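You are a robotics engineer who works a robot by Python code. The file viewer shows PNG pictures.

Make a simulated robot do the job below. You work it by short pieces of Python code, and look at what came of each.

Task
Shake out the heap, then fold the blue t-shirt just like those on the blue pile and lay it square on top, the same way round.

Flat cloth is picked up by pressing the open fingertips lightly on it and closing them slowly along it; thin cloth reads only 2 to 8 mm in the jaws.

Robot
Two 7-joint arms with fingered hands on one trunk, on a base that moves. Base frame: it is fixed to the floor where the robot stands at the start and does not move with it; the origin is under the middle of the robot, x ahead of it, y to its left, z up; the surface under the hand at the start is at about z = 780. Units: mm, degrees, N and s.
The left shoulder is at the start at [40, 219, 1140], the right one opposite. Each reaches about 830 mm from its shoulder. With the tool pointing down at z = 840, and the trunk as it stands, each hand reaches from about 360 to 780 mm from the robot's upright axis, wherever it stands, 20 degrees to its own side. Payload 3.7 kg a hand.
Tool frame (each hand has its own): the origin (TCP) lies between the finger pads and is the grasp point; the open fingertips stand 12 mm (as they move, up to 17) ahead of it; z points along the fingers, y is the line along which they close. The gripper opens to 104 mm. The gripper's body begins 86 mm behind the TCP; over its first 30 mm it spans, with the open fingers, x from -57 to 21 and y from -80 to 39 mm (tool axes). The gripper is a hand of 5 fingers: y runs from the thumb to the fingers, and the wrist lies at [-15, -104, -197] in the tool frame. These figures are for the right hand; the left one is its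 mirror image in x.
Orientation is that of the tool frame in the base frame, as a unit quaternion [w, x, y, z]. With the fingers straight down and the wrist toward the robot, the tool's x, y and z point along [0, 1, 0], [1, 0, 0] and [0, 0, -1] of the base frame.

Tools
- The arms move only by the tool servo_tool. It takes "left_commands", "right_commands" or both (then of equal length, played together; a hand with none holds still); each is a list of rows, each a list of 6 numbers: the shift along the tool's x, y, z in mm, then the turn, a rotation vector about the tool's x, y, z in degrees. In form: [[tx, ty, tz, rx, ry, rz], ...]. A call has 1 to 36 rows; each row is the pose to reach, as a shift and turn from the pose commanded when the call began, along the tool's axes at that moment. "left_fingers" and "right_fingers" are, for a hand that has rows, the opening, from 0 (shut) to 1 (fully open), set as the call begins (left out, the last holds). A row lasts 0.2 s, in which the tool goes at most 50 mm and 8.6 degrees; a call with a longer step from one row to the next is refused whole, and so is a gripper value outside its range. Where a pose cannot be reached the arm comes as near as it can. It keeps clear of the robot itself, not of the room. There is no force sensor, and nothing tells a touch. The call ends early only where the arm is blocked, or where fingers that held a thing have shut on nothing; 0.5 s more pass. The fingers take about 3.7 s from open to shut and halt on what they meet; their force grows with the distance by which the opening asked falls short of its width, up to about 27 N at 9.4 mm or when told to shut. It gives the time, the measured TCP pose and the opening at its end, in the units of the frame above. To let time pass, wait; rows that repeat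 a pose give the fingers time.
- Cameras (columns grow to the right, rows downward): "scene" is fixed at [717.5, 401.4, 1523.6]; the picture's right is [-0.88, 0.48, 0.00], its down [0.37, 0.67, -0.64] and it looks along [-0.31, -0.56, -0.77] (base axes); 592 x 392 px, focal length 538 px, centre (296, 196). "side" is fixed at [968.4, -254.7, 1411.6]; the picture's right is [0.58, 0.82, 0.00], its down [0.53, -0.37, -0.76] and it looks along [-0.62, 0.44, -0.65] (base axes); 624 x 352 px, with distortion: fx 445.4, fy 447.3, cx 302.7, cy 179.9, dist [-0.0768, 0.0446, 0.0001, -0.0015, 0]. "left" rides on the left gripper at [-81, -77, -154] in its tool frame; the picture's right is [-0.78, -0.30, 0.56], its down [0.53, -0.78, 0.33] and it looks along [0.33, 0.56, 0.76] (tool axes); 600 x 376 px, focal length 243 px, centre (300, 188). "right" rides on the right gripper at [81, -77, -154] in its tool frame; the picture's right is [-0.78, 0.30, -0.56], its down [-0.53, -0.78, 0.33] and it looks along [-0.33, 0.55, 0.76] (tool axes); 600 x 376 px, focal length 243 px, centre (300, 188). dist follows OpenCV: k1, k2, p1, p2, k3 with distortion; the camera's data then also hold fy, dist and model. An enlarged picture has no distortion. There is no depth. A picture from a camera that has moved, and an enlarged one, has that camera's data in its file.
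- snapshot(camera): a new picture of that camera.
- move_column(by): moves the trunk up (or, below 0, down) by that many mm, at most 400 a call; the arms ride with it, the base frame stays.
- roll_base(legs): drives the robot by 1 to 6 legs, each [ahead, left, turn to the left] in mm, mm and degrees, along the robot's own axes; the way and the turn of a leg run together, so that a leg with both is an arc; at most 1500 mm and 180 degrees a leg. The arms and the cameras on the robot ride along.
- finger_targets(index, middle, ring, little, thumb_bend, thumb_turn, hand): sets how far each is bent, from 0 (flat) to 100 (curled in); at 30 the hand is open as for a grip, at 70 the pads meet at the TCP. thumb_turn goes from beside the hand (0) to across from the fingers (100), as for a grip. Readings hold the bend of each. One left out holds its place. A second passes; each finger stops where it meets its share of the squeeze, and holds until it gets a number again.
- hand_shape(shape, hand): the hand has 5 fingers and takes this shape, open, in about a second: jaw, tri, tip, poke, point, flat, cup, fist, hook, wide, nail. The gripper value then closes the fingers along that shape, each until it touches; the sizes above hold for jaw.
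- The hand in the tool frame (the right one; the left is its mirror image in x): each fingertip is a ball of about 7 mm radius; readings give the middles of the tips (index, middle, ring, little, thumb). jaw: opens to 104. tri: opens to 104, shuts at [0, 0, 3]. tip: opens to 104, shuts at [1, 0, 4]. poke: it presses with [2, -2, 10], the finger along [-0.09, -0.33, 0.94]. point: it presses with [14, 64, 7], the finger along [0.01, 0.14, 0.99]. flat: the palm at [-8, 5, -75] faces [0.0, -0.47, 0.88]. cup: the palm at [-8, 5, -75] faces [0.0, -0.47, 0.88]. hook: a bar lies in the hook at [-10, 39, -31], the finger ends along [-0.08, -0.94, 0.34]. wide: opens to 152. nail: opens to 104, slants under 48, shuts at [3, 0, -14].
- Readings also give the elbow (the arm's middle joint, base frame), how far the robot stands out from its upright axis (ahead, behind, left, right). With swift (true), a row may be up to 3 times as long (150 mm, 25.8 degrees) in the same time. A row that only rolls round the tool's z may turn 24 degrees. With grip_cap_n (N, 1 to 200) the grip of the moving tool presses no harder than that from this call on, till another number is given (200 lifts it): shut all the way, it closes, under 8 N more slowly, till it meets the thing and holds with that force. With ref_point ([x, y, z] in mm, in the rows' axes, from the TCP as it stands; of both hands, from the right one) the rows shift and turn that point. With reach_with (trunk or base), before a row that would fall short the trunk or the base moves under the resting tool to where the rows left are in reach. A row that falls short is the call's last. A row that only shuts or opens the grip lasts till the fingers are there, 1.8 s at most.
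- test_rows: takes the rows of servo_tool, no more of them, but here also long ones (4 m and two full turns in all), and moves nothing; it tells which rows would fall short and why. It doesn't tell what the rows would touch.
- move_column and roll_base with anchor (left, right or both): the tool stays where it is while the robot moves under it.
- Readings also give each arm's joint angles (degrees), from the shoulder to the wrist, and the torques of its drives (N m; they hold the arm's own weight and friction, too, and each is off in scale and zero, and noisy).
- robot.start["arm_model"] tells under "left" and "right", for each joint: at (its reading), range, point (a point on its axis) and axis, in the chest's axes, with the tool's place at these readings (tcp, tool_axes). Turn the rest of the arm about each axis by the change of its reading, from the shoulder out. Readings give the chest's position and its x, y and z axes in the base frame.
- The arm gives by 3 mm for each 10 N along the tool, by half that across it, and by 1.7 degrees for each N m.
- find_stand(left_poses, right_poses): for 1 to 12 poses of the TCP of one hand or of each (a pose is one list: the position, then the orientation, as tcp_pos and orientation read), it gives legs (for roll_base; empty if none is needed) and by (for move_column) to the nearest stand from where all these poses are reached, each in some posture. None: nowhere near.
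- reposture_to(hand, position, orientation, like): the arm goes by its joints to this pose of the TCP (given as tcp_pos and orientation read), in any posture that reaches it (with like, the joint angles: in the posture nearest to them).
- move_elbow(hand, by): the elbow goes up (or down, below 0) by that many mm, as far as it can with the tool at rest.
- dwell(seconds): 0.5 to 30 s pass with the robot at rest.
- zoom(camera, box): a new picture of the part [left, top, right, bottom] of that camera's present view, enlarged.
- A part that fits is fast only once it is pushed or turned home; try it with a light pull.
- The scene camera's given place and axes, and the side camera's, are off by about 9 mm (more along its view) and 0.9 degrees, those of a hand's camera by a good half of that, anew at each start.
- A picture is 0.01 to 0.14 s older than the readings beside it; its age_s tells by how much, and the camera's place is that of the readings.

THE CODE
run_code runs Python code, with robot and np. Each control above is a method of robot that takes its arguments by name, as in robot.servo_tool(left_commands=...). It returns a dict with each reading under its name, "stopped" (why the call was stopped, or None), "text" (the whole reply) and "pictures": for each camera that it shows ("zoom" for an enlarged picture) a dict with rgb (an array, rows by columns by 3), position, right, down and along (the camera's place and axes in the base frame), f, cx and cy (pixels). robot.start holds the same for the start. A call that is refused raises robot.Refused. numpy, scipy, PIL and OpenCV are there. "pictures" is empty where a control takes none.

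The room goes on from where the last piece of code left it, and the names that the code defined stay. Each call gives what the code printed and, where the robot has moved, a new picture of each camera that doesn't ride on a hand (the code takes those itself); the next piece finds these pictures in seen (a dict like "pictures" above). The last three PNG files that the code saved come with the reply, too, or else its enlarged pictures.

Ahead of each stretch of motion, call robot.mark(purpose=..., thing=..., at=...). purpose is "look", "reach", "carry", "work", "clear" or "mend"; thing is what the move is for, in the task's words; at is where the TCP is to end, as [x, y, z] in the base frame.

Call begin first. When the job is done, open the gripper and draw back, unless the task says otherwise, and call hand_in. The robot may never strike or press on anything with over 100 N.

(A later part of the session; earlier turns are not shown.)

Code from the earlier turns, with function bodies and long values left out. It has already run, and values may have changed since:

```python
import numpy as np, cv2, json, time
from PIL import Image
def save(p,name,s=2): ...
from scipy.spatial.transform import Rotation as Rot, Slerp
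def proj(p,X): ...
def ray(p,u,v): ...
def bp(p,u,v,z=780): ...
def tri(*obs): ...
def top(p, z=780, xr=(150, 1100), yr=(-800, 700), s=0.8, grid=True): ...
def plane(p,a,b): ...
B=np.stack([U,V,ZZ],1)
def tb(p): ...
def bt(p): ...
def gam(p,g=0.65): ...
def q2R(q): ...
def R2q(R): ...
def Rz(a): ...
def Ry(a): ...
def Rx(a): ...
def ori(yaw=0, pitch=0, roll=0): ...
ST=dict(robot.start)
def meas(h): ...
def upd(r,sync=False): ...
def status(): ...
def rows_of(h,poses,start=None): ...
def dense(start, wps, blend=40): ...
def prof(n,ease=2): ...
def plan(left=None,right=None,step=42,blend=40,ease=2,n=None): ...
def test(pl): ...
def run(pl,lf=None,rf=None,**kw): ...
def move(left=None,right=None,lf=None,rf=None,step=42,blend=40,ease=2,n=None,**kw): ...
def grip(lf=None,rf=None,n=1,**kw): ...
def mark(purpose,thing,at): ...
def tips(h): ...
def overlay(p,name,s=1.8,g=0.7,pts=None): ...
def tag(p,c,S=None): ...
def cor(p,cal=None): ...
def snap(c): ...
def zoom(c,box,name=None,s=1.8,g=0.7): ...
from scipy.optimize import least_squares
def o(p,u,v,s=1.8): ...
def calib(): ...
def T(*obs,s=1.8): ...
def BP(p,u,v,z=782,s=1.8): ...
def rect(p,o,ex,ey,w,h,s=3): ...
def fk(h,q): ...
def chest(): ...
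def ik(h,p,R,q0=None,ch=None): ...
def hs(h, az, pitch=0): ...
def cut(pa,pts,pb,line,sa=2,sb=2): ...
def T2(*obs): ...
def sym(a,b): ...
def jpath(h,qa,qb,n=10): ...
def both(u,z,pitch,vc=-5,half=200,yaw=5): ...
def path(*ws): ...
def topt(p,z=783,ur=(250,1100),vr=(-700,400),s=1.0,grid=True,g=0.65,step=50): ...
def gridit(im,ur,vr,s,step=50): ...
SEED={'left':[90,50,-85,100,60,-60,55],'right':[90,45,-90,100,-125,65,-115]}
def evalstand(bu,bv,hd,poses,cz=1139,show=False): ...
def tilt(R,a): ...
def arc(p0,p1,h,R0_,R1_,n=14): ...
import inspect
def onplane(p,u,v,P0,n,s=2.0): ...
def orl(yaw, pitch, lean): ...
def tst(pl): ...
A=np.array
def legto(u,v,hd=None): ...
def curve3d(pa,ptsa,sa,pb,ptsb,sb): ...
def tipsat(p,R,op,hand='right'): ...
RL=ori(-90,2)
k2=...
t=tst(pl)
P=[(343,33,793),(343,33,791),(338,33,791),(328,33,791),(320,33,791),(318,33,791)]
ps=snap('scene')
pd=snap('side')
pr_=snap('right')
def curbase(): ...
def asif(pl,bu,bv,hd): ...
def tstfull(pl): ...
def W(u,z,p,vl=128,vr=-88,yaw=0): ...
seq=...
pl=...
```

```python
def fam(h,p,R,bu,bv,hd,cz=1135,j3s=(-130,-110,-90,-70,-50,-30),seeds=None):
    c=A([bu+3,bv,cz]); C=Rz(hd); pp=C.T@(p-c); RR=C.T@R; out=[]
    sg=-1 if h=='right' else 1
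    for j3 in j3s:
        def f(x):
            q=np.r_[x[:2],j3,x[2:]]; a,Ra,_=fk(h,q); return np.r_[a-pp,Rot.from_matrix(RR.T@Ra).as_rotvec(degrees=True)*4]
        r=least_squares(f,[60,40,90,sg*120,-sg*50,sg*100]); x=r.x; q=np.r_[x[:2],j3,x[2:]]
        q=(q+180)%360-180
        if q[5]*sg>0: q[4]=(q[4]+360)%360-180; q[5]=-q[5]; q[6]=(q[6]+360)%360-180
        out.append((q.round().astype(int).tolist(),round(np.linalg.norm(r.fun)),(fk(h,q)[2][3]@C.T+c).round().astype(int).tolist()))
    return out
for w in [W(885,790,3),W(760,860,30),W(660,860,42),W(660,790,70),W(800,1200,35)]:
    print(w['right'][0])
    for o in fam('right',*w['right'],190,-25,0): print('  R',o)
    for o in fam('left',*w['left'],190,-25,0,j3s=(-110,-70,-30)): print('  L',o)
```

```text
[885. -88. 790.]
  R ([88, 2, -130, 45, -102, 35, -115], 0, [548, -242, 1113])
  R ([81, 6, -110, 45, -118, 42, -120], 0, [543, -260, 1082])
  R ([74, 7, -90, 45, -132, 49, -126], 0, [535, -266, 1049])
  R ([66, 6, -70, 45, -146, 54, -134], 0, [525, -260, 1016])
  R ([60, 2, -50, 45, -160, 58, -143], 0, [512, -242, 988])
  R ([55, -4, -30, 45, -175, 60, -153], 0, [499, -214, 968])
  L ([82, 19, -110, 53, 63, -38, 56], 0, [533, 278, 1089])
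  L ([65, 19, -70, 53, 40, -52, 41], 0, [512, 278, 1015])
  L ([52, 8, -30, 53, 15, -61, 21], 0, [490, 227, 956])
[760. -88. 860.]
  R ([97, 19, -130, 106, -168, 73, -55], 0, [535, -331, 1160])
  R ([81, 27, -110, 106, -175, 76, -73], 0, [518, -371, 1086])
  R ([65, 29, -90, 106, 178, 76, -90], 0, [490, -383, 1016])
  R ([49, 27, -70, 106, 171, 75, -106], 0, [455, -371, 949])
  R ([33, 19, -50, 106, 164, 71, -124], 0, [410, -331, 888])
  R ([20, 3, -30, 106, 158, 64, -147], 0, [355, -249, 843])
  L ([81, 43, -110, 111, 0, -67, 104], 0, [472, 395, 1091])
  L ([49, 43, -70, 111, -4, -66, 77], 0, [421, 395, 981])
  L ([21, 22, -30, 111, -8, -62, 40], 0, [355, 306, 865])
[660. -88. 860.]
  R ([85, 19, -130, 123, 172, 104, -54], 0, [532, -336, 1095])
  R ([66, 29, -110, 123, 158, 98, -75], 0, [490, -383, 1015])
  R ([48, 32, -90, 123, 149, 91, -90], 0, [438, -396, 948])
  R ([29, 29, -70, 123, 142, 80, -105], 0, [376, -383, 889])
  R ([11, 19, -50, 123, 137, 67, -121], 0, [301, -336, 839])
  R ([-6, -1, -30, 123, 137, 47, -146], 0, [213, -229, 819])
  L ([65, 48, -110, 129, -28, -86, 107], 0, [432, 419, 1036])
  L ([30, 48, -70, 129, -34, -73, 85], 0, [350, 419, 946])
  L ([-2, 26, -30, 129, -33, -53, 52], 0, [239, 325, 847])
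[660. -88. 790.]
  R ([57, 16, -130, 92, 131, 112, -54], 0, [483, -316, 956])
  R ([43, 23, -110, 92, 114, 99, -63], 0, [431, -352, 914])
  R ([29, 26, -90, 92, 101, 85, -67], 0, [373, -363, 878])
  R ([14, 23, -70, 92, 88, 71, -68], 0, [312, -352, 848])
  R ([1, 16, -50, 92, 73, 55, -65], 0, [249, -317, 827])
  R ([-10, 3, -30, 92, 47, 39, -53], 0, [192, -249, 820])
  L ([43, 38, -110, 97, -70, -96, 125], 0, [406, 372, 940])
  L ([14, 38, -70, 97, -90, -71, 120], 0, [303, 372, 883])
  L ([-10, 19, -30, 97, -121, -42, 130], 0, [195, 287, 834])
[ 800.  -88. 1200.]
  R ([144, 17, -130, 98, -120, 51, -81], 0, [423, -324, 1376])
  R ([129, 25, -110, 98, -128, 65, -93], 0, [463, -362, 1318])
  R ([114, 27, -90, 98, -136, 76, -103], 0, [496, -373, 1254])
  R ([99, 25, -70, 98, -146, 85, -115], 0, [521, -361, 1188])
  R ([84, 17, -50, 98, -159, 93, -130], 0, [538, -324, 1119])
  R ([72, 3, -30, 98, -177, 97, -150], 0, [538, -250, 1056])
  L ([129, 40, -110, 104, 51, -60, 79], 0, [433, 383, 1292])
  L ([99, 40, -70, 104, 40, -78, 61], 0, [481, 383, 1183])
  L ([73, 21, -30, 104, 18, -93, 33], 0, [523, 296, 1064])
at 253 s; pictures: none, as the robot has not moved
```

```python
ch=(A([193,-25,1132.]),Rz(0))
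q0=A(ST['right_joint angles'])
HP=A([[6,25,11],[-28,25,7],[0,-25,10],[-58,40,-60],[-58,-50,-100],[24,-68,-100],[24,60,-60],[95,-90,-154],[70,-65,-140]])
for tgt in [A([850,-88,900.]),A([840,-88,930.])]:
    q1,e,_=ik('right',tgt,ori(0,3),[74,15,-90,60,45,-55,60],ch); print(q1.round(),e)
    for t in np.linspace(0,1,9):
        q=q0*(1-t)+q1*t; p,R,J=fk('right',q); p=p+ch[0]; pts=p+HP@R.T
        print('  ',round(t,2),p.round(),'minz',pts[:,2].min().round(),'maxu',pts[:,0].max().round(),'maxv',pts[:,1].max().round(),'elb',(J[3]+ch[0]).round())
```

```text
[ 83.  17. -87.  69.  50. -66.  59.] 0.0020295103266735554
   0.0 [ 825. -301.  909.] minz 897.0 maxu 884.0 maxv -169.0 elb [ 474. -420. 1027.]
   0.12 [ 831. -155.  921.] minz 894.0 maxu 890.0 maxv -138.0 elb [ 485. -408. 1033.]
   0.25 [825. -47. 988.] minz 934.0 maxu 879.0 maxv -32.0 elb [ 495. -396. 1041.]
   0.38 [ 839.   -4. 1072.] minz 998.0 maxu 867.0 maxv 20.0 elb [ 504. -383. 1049.]
   0.5 [ 880.  -14. 1123.] minz 1036.0 maxu 894.0 maxv 22.0 elb [ 512. -371. 1057.]
   0.62 [ 926.  -48. 1113.] minz 995.0 maxu 938.0 maxv 6.0 elb [ 520. -358. 1067.]
   0.75 [ 945.  -78. 1050.] minz 983.0 maxu 965.0 maxv -2.0 elb [ 527. -345. 1077.]
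   0.88 [919. -91. 968.] minz 949.0 maxu 951.0 maxv -27.0 elb [ 533. -333. 1087.]
   1.0 [850. -88. 900.] minz 889.0 maxu 907.0 maxv 7.0 elb [ 537. -320. 1098.]
[ 86.  19. -86.  73.  52. -69.  60.] 0.002778125517516978
   0.0 [ 825. -301.  909.] minz 897.0 maxu 884.0 maxv -169.0 elb [ 474. -420. 1027.]
   0.12 [ 832. -152.  927.] minz 900.0 maxu 890.0 maxv -136.0 elb [ 485. -409. 1035.]
   0.25 [ 824.  -45. 1003.] minz 947.0 maxu 879.0 maxv -30.0 elb [ 495. -398. 1044.]
   0.38 [ 836.   -3. 1094.] minz 1018.0 maxu 865.0 maxv 21.0 elb [ 504. -386. 1054.]
   0.5 [ 875.  -16. 1150.] minz 1063.0 maxu 889.0 maxv 19.0 elb [ 512. -375. 1064.]
   0.62 [ 920.  -52. 1143.] minz 1017.0 maxu 933.0 maxv 4.0 elb [ 520. -363. 1076.]
   0.75 [ 939.  -81. 1081.] minz 1009.0 maxu 959.0 maxv -5.0 elb [ 527. -351. 1088.]
   0.88 [912. -92. 998.] minz 979.0 maxu 944.0 maxv -26.0 elb [ 532. -340. 1100.]
   1.0 [840. -88. 930.] minz 919.0 maxu 897.0 maxv 7.0 elb [ 537. -328. 1113.]
at 253 s; pictures: none, as the robot has not moved
```

```python
def arcleg(u,v,hd):
    b,h=curbase(); th=hd-h; d=Rz(-h)@A([u-b[0],v-b[1],0]); k=1 if abs(th)<1e-3 else np.radians(th/2)/np.sin(np.radians(th/2))
    t=k*Rz(-th/2)@d; return [float(t[0]),float(t[1]),float(th)]
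leg=arcleg(190,-25,0); print(leg)
mark('reach','blue t-shirt shoulders',(870,20,900))
r=robot.roll_base(legs=[leg]); upd(r,True); status(); print(r['text'][:200])
ps=snap('scene'); pd=snap('side'); pl_=snap('left'); pr_=snap('right')
a=np.hstack([cv2.resize(gam(pl_,0.7),None,fx=1.5,fy=1.5),cv2.resize(gam(pr_,0.7),None,fx=1.5,fy=1.5)])
Image.fromarray(a).save('h.png')
```

```text
[101.00287345974927, 206.55100506610975, -47.3]
left [506.5  48.7 865.2] cmd [506.5  48.7 865.2] z [-0.02 -0.02 -1.  ] y [-0.61 -0.79  0.03] w 65.8 j [72.0, 43.0, -82.0, 114.0, 110.0, -72.0, -63.0] elb [ 464.  396. 1058.]
right [ 826.9 -302.9  904.9] cmd [ 826.9 -302.9  904.9] z [ 0.08 -0.04 -1.  ] y [ 0.89 -0.45  0.09] w 34.0 j [64.0, 36.0, -55.0, 84.0, -151.0, 85.0, -118.0] elb [ 474. -421. 1026.]
t 255.7 base [190. -23.] -0.2 chest [ 194.  -27. 1132.] stopped None
time: 255.7
left_tcp_pos: [470.1, 194.6, 865.2]
left_orientation: [0.015, 0.984, -0.177, -0.004]
left_width: 65.8
left_shape: jaw
left_bend: [45.0, 44.0, 45.0, 44.0, 45.0, 99.0]
left_fingertips: [[-5.
at 256 s; pictures: scene, side, h.png
```

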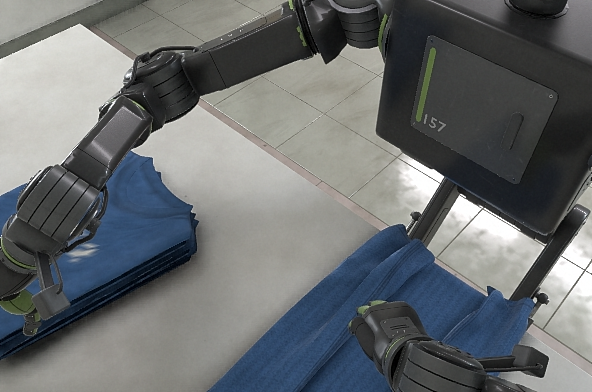

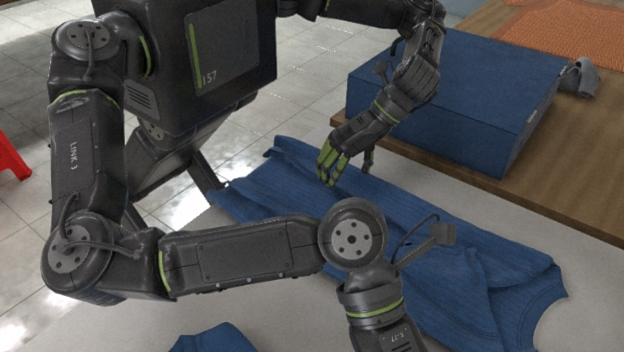

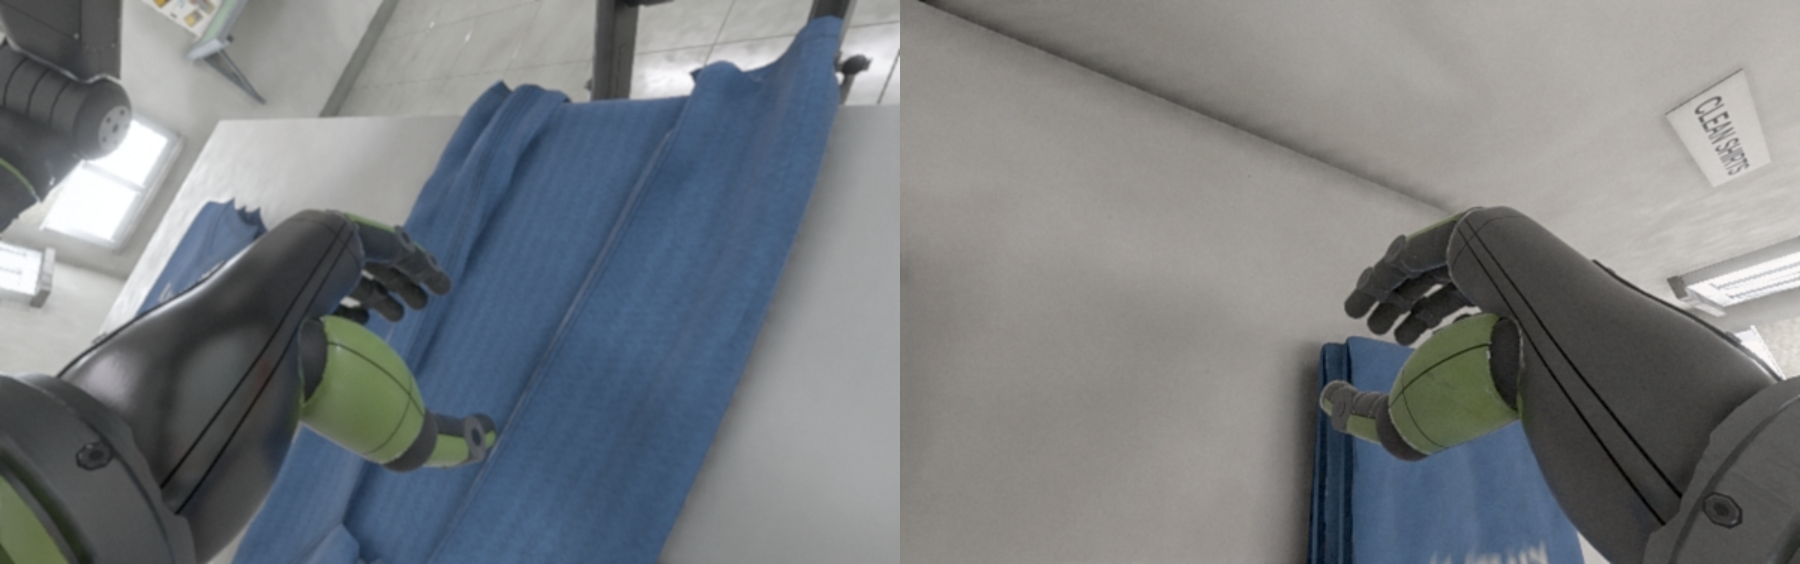

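```python
PILE1=dict(r=pr_,rz=zoom('right',(250,200,470,376)),s=ps,d=pd)
tgt=A([850,-92,900.]); Rt=ori(4,3)
q1,e,_=ik('right',tgt,Rt,[83,17,-87,69,50,-66,59]); print(q1.round(),e)
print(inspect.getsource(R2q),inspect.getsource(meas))
```

```text
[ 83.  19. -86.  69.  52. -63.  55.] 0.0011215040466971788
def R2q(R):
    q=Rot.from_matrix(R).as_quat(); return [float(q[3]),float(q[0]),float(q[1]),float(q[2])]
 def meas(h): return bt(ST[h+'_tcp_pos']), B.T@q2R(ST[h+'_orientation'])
at 256 s; pictures: 618_zoom.png
```

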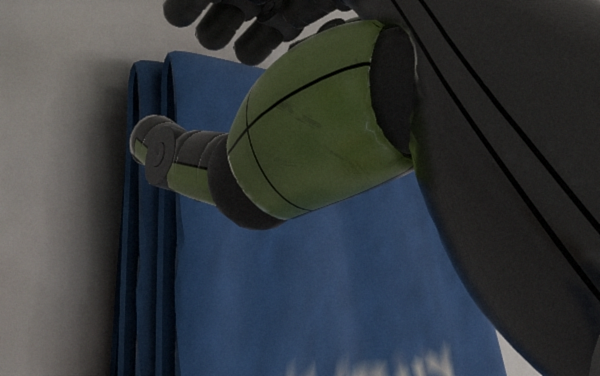

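```python
mark('reach','blue t-shirt right shoulder',tuple(tgt))
try:
    r=robot.reposture_to(hand='right',position=[float(x) for x in tb(tgt)],orientation=R2q(B@Rt),like=[float(x) for x in q1]); upd(r,True); status()
except robot.Refused as e: print('refused',e)
```

```text
left [506.2  49.2 865.2] cmd [506.2  49.2 865.2] z [-0.02 -0.02 -1.  ] y [-0.61 -0.79  0.03] w 65.8 j [72.0, 44.0, -82.0, 114.0, 110.0, -71.0, -63.0] elb [ 464.  396. 1059.]
right [850.5 -91.1 900. ] cmd [850.5 -91.1 900. ] z [ 0.05  0.   -1.  ] y [1.   0.07 0.05] w 34.0 j [81.0, 19.0, -82.0, 70.0, 50.0, -65.0, 53.0] elb [ 534. -329. 1089.]
t 260.9 base [190. -23.] -0.2 chest [ 194.  -26. 1132.] stopped None
at 261 s; pictures: scene, side
```

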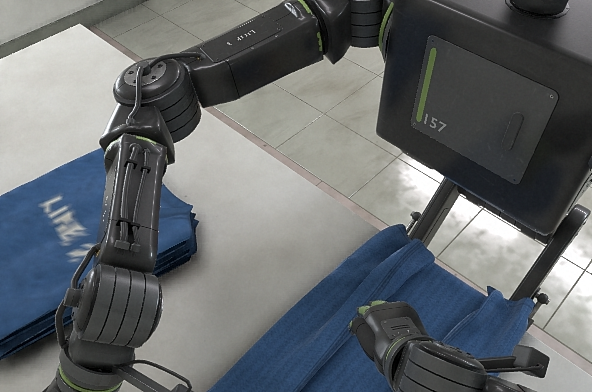

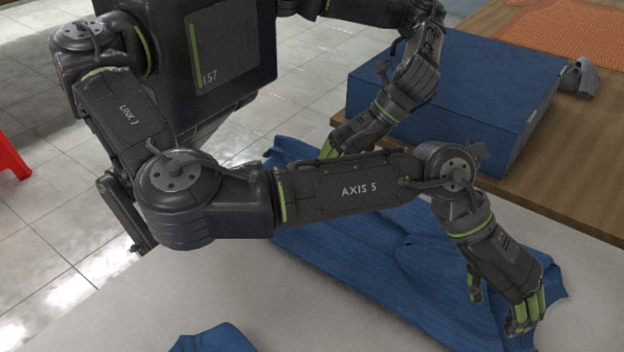

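```python
mark('reach','blue t-shirt shoulders',(872,130,855))
pl=plan(left=[(A([700,125,890.]),ori(-55,3)),(A([872,132,855.]),ori(-4,3))],right=[(A([872,-92,855.]),ori(4,3))],step=45,blend=60); t=tst(pl); print(t,len(pl['left']))
if 'every row' in t:
    r=run(pl,lf=0.36,rf=0.36); status()
    ps=snap('scene'); pd=snap('side'); pl_=snap('left'); pr_=snap('right')
    a=np.hstack([cv2.resize(gam(pl_,0.7),None,fx=1.5,fy=1.5),cv2.resize(gam(pr_,0.7),None,fx=1.5,fy=1.5)])
    Image.fromarray(a).save('h.png')
    k4=dict(ur=(760,980),vr=(-160,200),s=2.6,z=787,step=20)
    zl=zoom('left',(200,150,520,376)); zr=zoom('right',(80,150,400,376))
    Image.fromarray(np.hstack([np.array(topt(p,**k4)) for p in (zl,zr)])).save('t.png')
    z1=zoom('side',(470,220,600,352),'z1.png',2.2,0.6)
```

```text
every row is in reach 18
left [872.3 131.6 856. ] cmd [872. 132. 855.] z [ 0.05 -0.   -1.  ] y [ 1.   -0.07  0.05] w 39.2 j [77.0, 28.0, -83.0, 67.0, 52.0, -55.0, 44.0] elb [ 515.  321. 1070.]
right [872.1 -92.6 854.8] cmd [872. -92. 855.] z [ 0.05  0.   -1.  ] y [1.   0.07 0.05] w 37.8 j [78.0, 15.0, -83.0, 61.0, 48.0, -58.0, 50.0] elb [ 535. -310. 1066.]
t 265.0 base [190. -23.] -0.2 chest [ 195.  -26. 1131.] stopped None
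at 265 s; pictures: scene, side, h.png, t.png, z1.png
```

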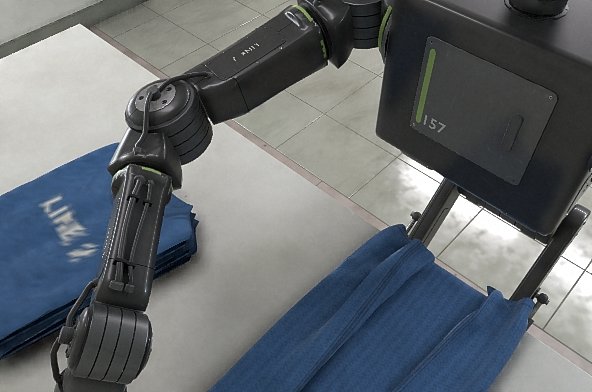

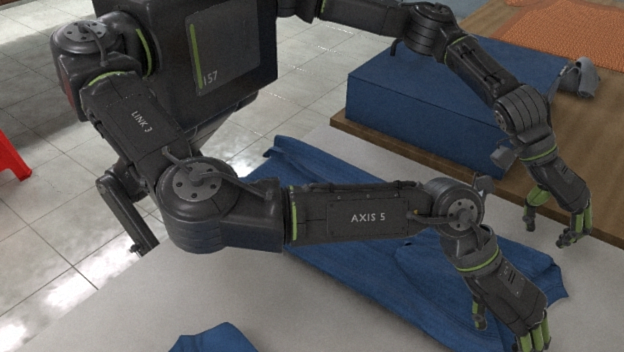

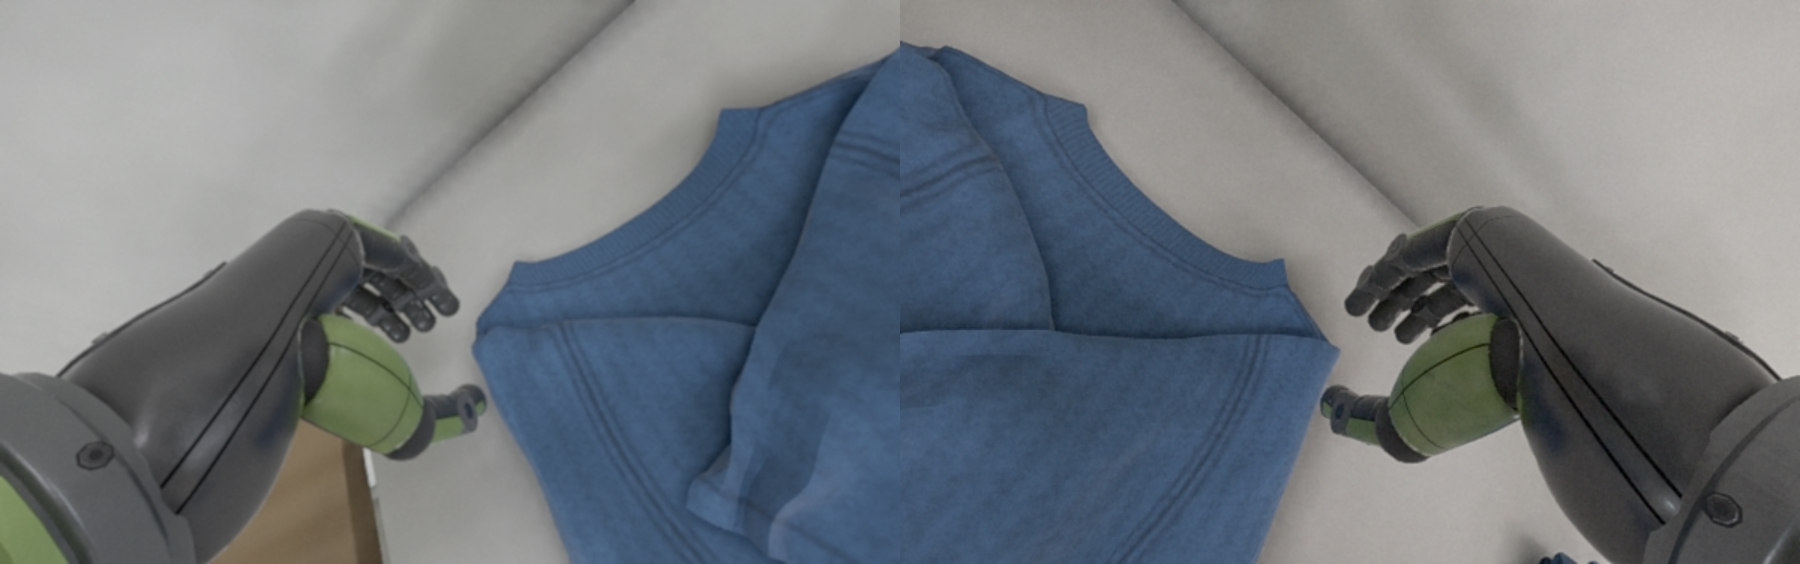

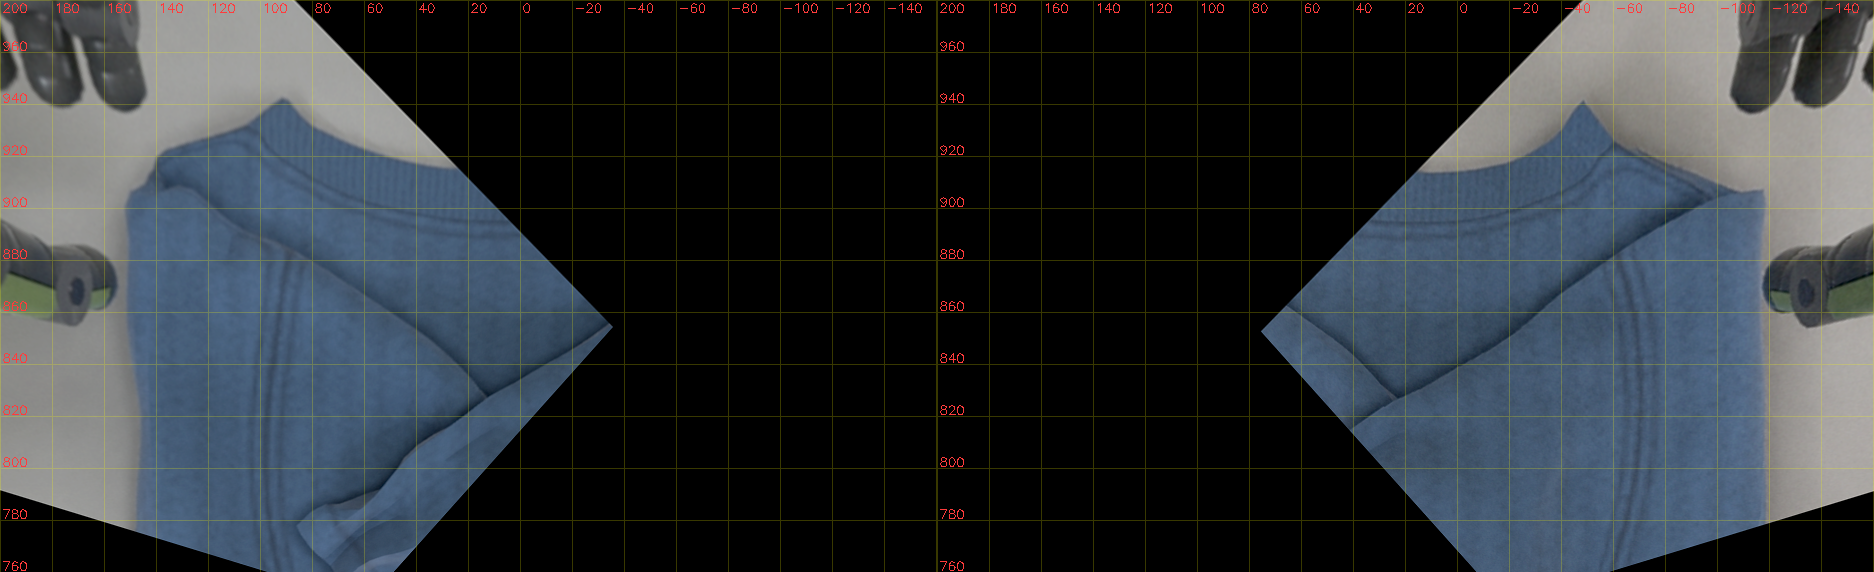

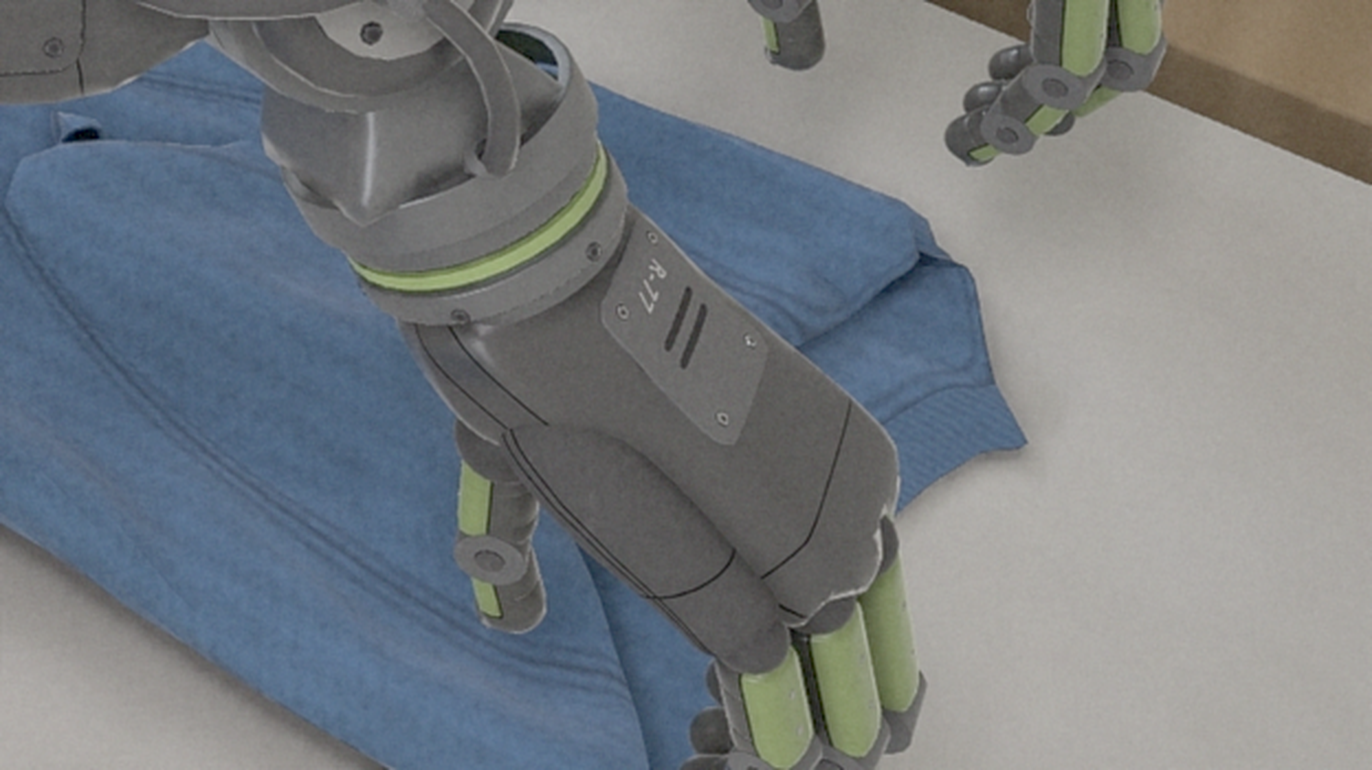

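```python
zP=zoom('scene',(0,130,230,370),'zP.png',2.4,0.55)
zQ=zoom('side',(150,300,280,352),'zQ.png',2.0,0.55)
save(gam(PILE1['rz'],0.55),'zR.png',2.2)
print(zP['rgb'].shape)
```

```text
(392, 592, 3)
at 265 s; pictures: zP.png, zQ.png, zR.png
```

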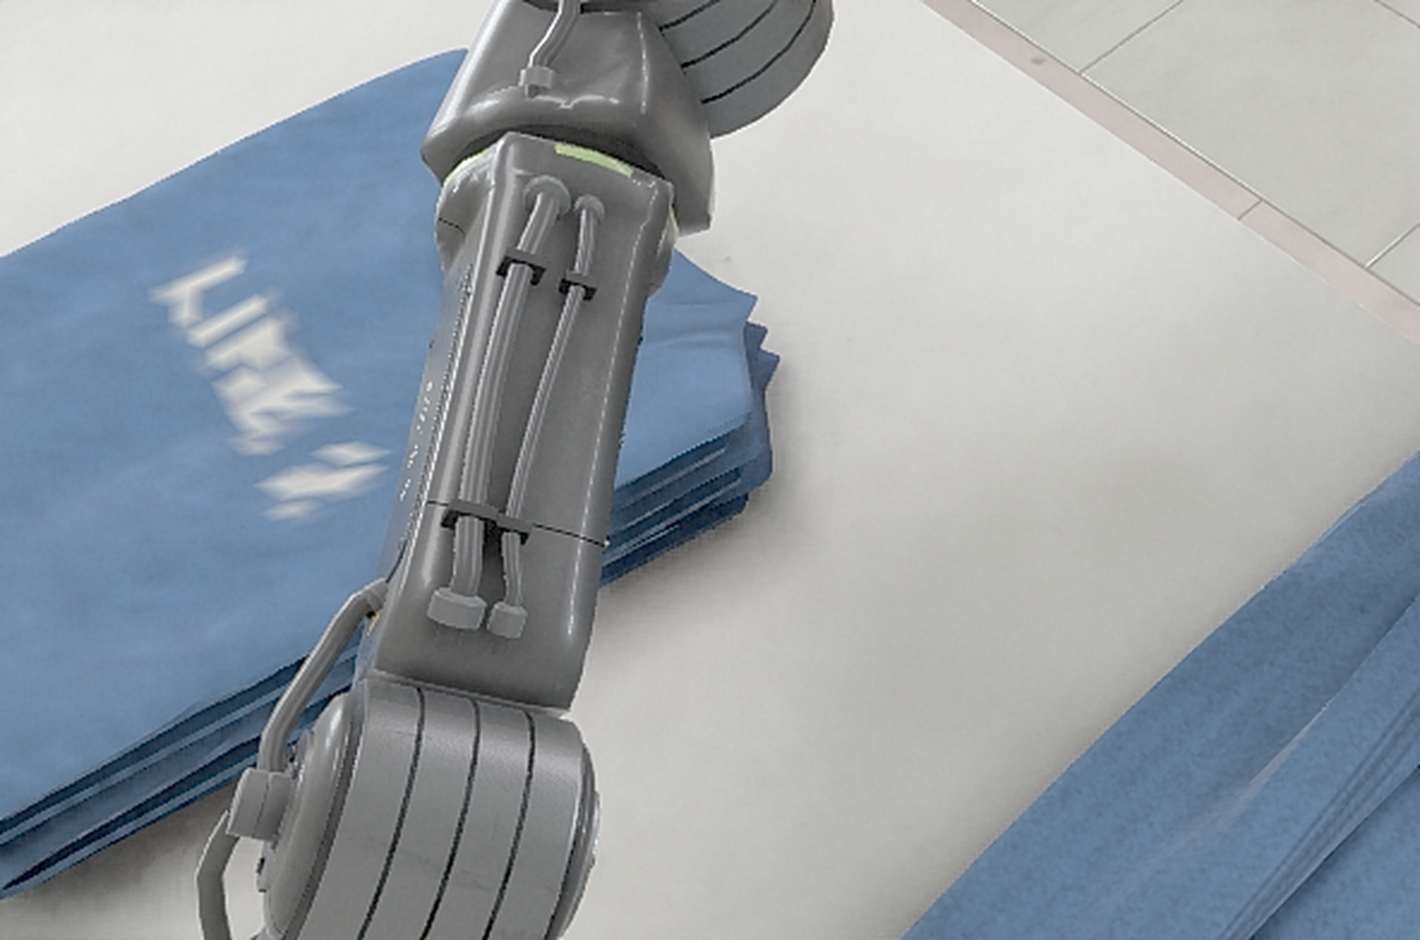

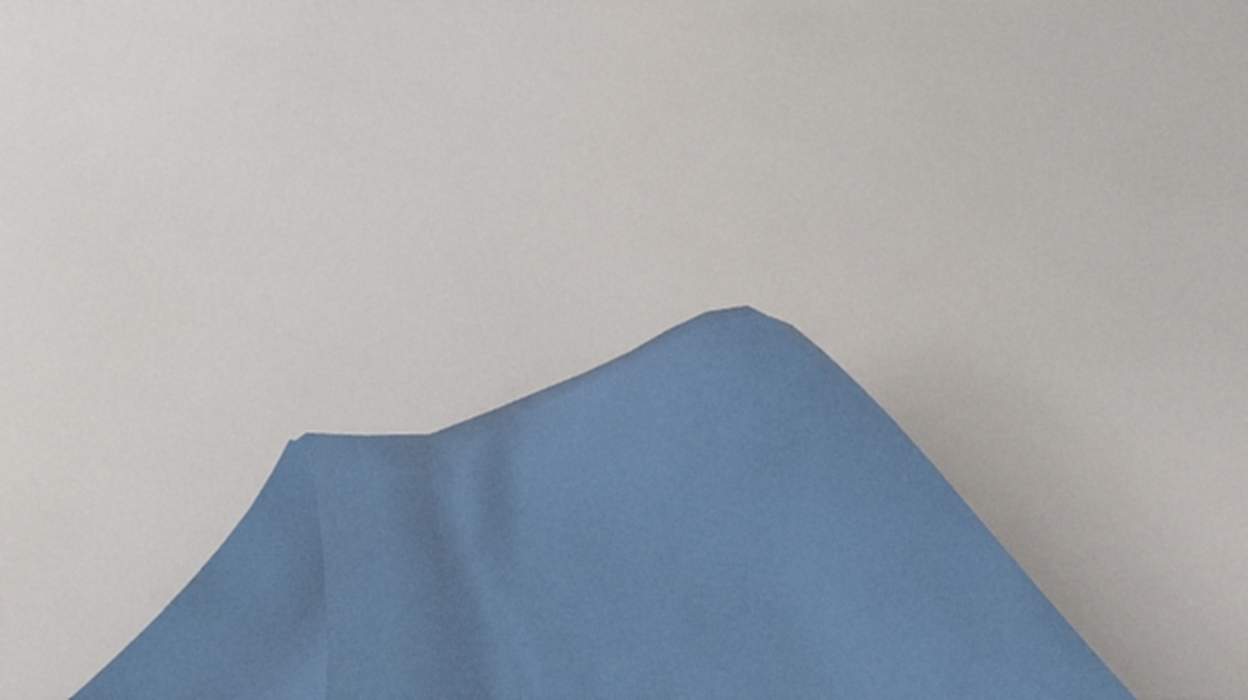

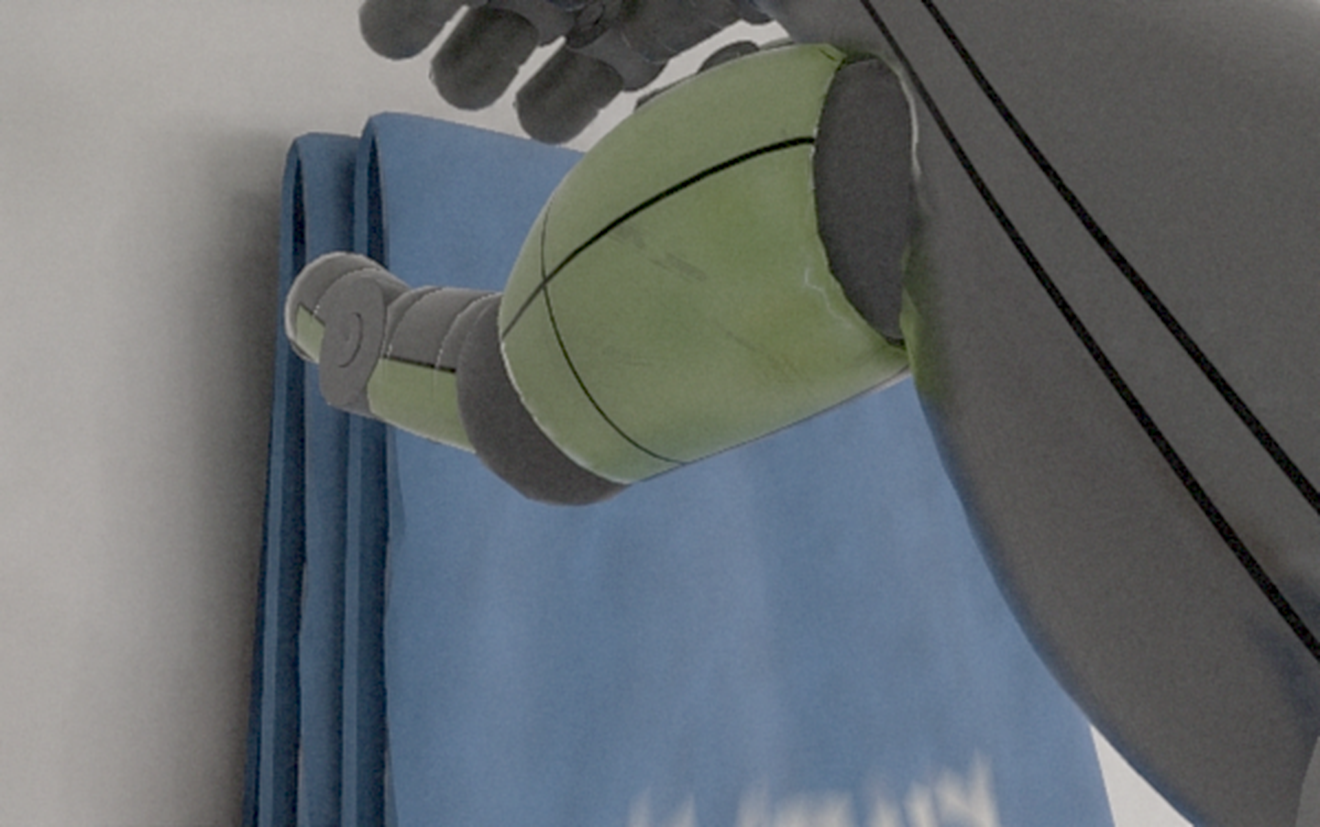

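```python
print('collar tip L'); T2((zP,757,297,2.4),(zQ,306,434,2.0))
print('shoulder L'); T2((zP,750,412,2.4),(zQ,748,307,2.0))
zR=PILE1['rz']
for z in (815,822,828,834):
    print(z,'farL',BP(zR,378,113,z,2.2).round(),'far edge',BP(zR,585,152,z,2.2).round(),'left edge',BP(zR,386,500,z,2.2).round(),BP(zR,388,820,z,2.2).round(),'right edge',BP(zR,1092,725,z,2.2).round(),BP(zR,1112,825,z,2.2).round())
    print('   scene: shR',BP(zP,462,50,z,2.4).round(),'right edge',BP(zP,380,80,z,2.4).round(),BP(zP,0,258,z,2.4).round(),'left edge',BP(zP,620,482,z,2.4).round(),BP(zP,0,822,z,2.4).round())
```

```text
collar tip L
[ 500.4 -361.4  824.8] [[0.5, -0.7], [2.2, 2.0]]
shoulder L
[ 544.4 -308.5  835.1] [[1.0, -1.4], [4.1, 3.5]]
815 farL [ 864. -373.  815.] far edge [ 857. -450.  815.] left edge [ 773. -360.  815.] [ 716. -351.  815.] right edge [ 669. -639.  815.] [ 643. -631.  815.]
   scene: shR [ 498. -594.  815.] right edge [ 537. -604.  815.] [ 716. -629.  815.] left edge [ 598. -332.  815.] [ 843. -372.  815.]
822 farL [ 862. -368.  822.] far edge [ 854. -442.  822.] left edge [ 773. -355.  822.] [ 718. -346.  822.] right edge [ 672. -625.  822.] [ 647. -618.  822.]
   scene: shR [ 501. -586.  822.] right edge [ 539. -597.  822.] [ 717. -621.  822.] left edge [ 600. -327.  822.] [ 842. -367.  822.]
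828 farL [ 860. -363.  828.] far edge [ 853. -435.  828.] left edge [ 774. -351.  828.] [ 720. -342.  828.] right edge [ 675. -613.  828.] [ 651. -606.  828.]
   scene: shR [ 503. -580.  828.] right edge [ 541. -590.  828.] [ 717. -614.  828.] left edge [ 601. -323.  828.] [ 842. -363.  828.]
834 farL [ 858. -358.  834.] far edge [ 851. -429.  834.] left edge [ 774. -346.  834.] [ 721. -338.  834.] right edge [ 678. -602.  834.] [ 655. -595.  834.]
   scene: shR [ 506. -573.  834.] right edge [ 544. -584.  834.] [ 718. -607.  834.] left edge [ 603. -319.  834.] [ 841. -358.  834.]
at 265 s; pictures: none, as the robot has not moved
```

```python
RLh=ori(-4,0); RRh=ori(4,0)
pL=A([892,122,791.]); pR=A([884,-84,790.5])
print(tipsat(pL,RLh,0.36,'left').round(),tipsat(pR,RRh,0.36).round())
mark('reach','blue t-shirt shoulders',tuple(pR))
pl=plan(left=[(pL+[0,0,25],RLh),(pL,RLh)],right=[(pR+[0,0,25],RRh),(pR,RRh)],step=20,blend=15); t=tst(pl); print(t)
if 'every row' in t:
    r=run(pl); status(); print((tips('left')@B).round(),(tips('right')@B).round())
    zB=zoom('left',(240,150,400,290),'zB.png',2.0,0.55)
    zA=zoom('right',(200,150,360,290),'zA.png',2.0,0.55)
```

```text
[[917. 114. 787.]
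 [918. 131. 787.]
 [920. 148. 791.]
 [923. 163. 804.]
 [865. 124. 788.]] [[ 909.  -76.  786.]
 [ 910.  -93.  786.]
 [ 912. -110.  790.]
 [ 915. -125.  804.]
 [ 857.  -86.  788.]]
every row is in reach
left [892.4 122.6 792.7] cmd [892. 122. 791.] z [ 0. -0. -1.] y [ 1.   -0.07  0.  ] w 39.2 j [73.0, 18.0, -83.0, 47.0, 57.0, -48.0, 35.0] elb [ 527.  271. 1046.]
right [884.1 -84.3 793.8] cmd [884.  -84.  790.5] z [ 0. -0. -1.] y [1.   0.07 0.  ] w 38.2 j [73.0, 6.0, -82.0, 43.0, 50.0, -51.0, 42.0] elb [ 535. -263. 1042.]
t 266.7 base [190. -23.] -0.2 chest [ 194.  -26. 1132.] stopped None
[[917. 115. 789.]
 [918. 132. 789.]
 [920. 148. 792.]
 [924. 164. 804.]
 [865. 125. 790.]] [[ 908.  -76.  790.]
 [ 911.  -94.  789.]
 [ 913. -110.  793.]
 [ 915. -125.  806.]
 [ 858.  -86.  791.]]
at 267 s; pictures: scene, side, zB.png, zA.png
```

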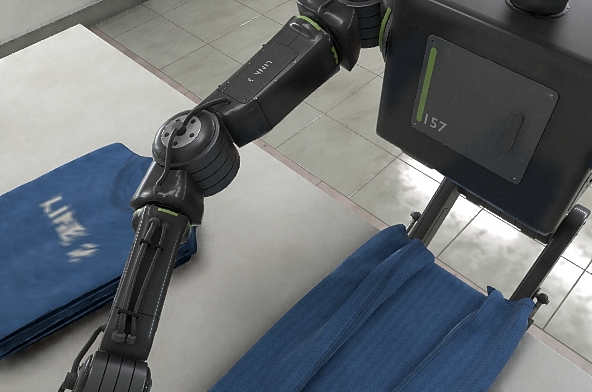

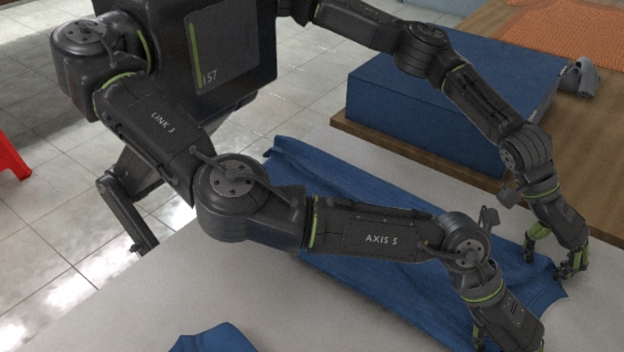

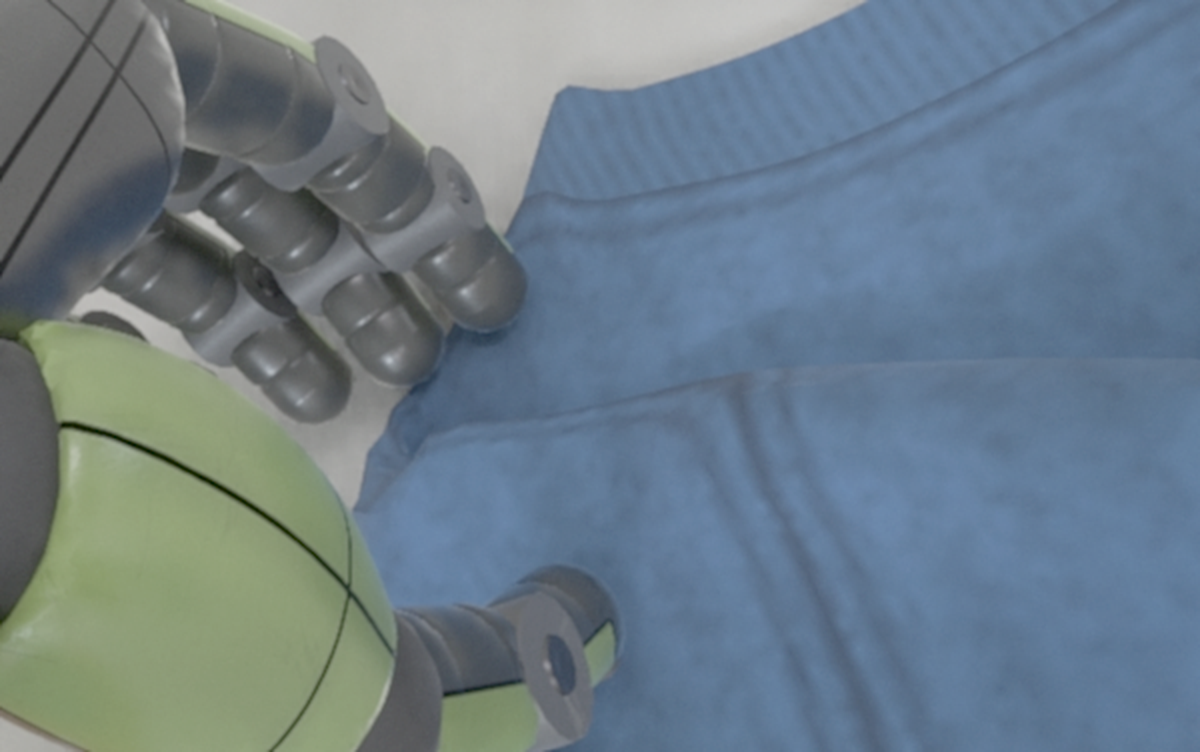

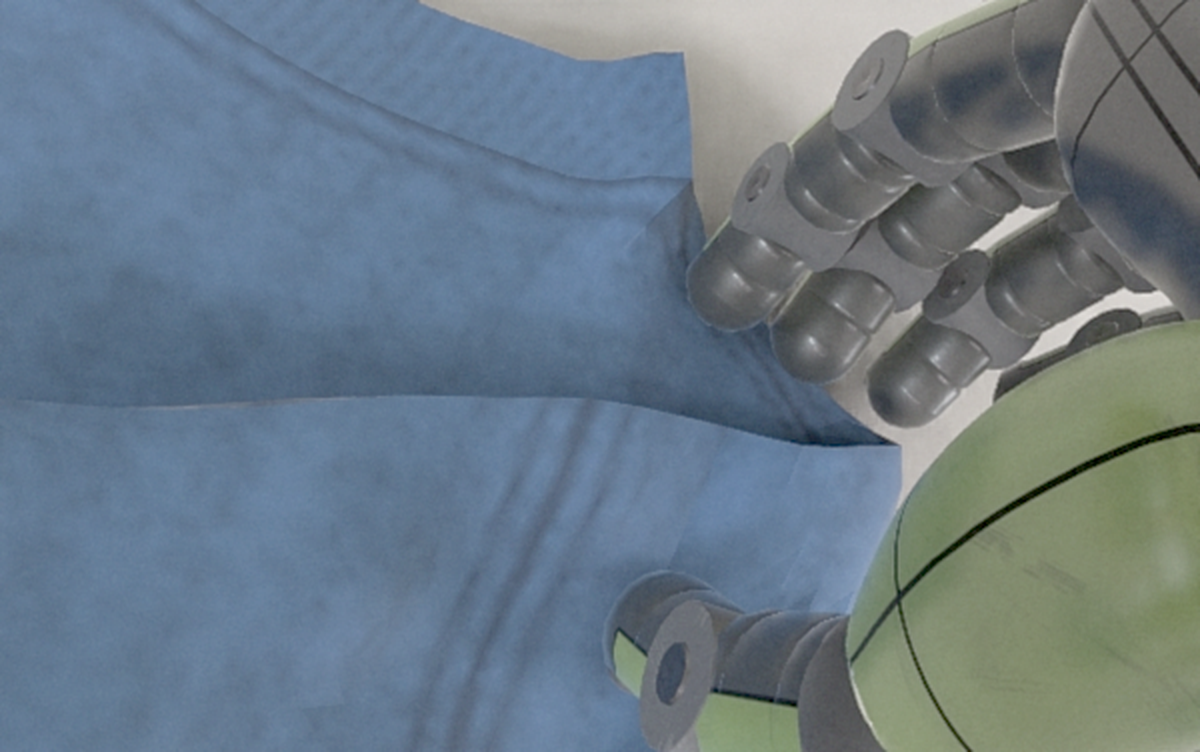

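```python
pL=A([892,122,789.8]); pR=A([884,-84,790.5])
pl={'left':[(pL-[14*min(1,max(0,i)/6),0,0],RLh) for i in range(10)],'right':[(pR-[14*min(1,max(0,i)/6),0,0],RRh) for i in range(10)]}
r=run(pl,lf=0,rf=0); print(np.round(ST['left_fingertips'],1)); print(np.round(ST['right_fingertips'],1))
mark('work','blue t-shirt (halve)',(858,-84,830))
r=move(left=[(A([866,122,830.]),ori(-4,6))],right=[(A([858,-84,830.]),ori(4,6))],n=3); status()
print(np.round(ST['left_fingertips'],1)); print(np.round(ST['right_fingertips'],1))
zB=zoom('left',(220,100,480,376),'zB.png',2.0,0.55)
zA=zoom('right',(120,100,380,376),'zA.png',2.0,0.55)
z1=zoom('side',(440,210,600,352),'z1.png',2.2,0.6)
```

```text
[[ -7.8   3.9   4.9]
 [ 10.1   4.    5.4]
 [ 27.1  -1.3  -0.4]
 [ 43.    1.9 -11.6]
 [ -0.7  -7.1   3.9]]
[[  7.1   3.    3.8]
 [-13.7   2.8   4.5]
 [-27.3  -0.4   0.5]
 [-43.3   1.8 -11.8]
 [ -3.4  -7.    3.4]]
left [866.4 122.1 830.6] cmd [866. 122. 830.] z [ 0.1  -0.01 -0.99] y [ 0.99 -0.07  0.1 ] w 0.0 j [75.0, 28.0, -85.0, 70.0, 46.0, -52.0, 52.0] elb [ 510.  325. 1058.]
right [857.9 -84.5 830.2] cmd [858. -84. 830.] z [ 0.1   0.01 -0.99] y [0.99 0.07 0.1 ] w 0.0 j [74.0, 17.0, -85.0, 67.0, 40.0, -57.0, 59.0] elb [ 529. -318. 1050.]
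t 270.4 base [190. -23.] -0.2 chest [ 195.  -26. 1131.] stopped None
[[ -6.8   3.9   5.3]
 [  7.    3.6   5.5]
 [ 27.1  -1.3  -0.4]
 [ 43.    1.9 -11.6]
 [ -1.7  -6.4   3.1]]
[[  7.1   3.    3.8]
 [-14.2   4.    4.4]
 [-27.3  -0.4   0.5]
 [-43.3   1.8 -11.8]
 [ -2.5  -6.4   3.3]]
at 271 s; pictures: scene, side, zB.png, zA.png, z1.png
```

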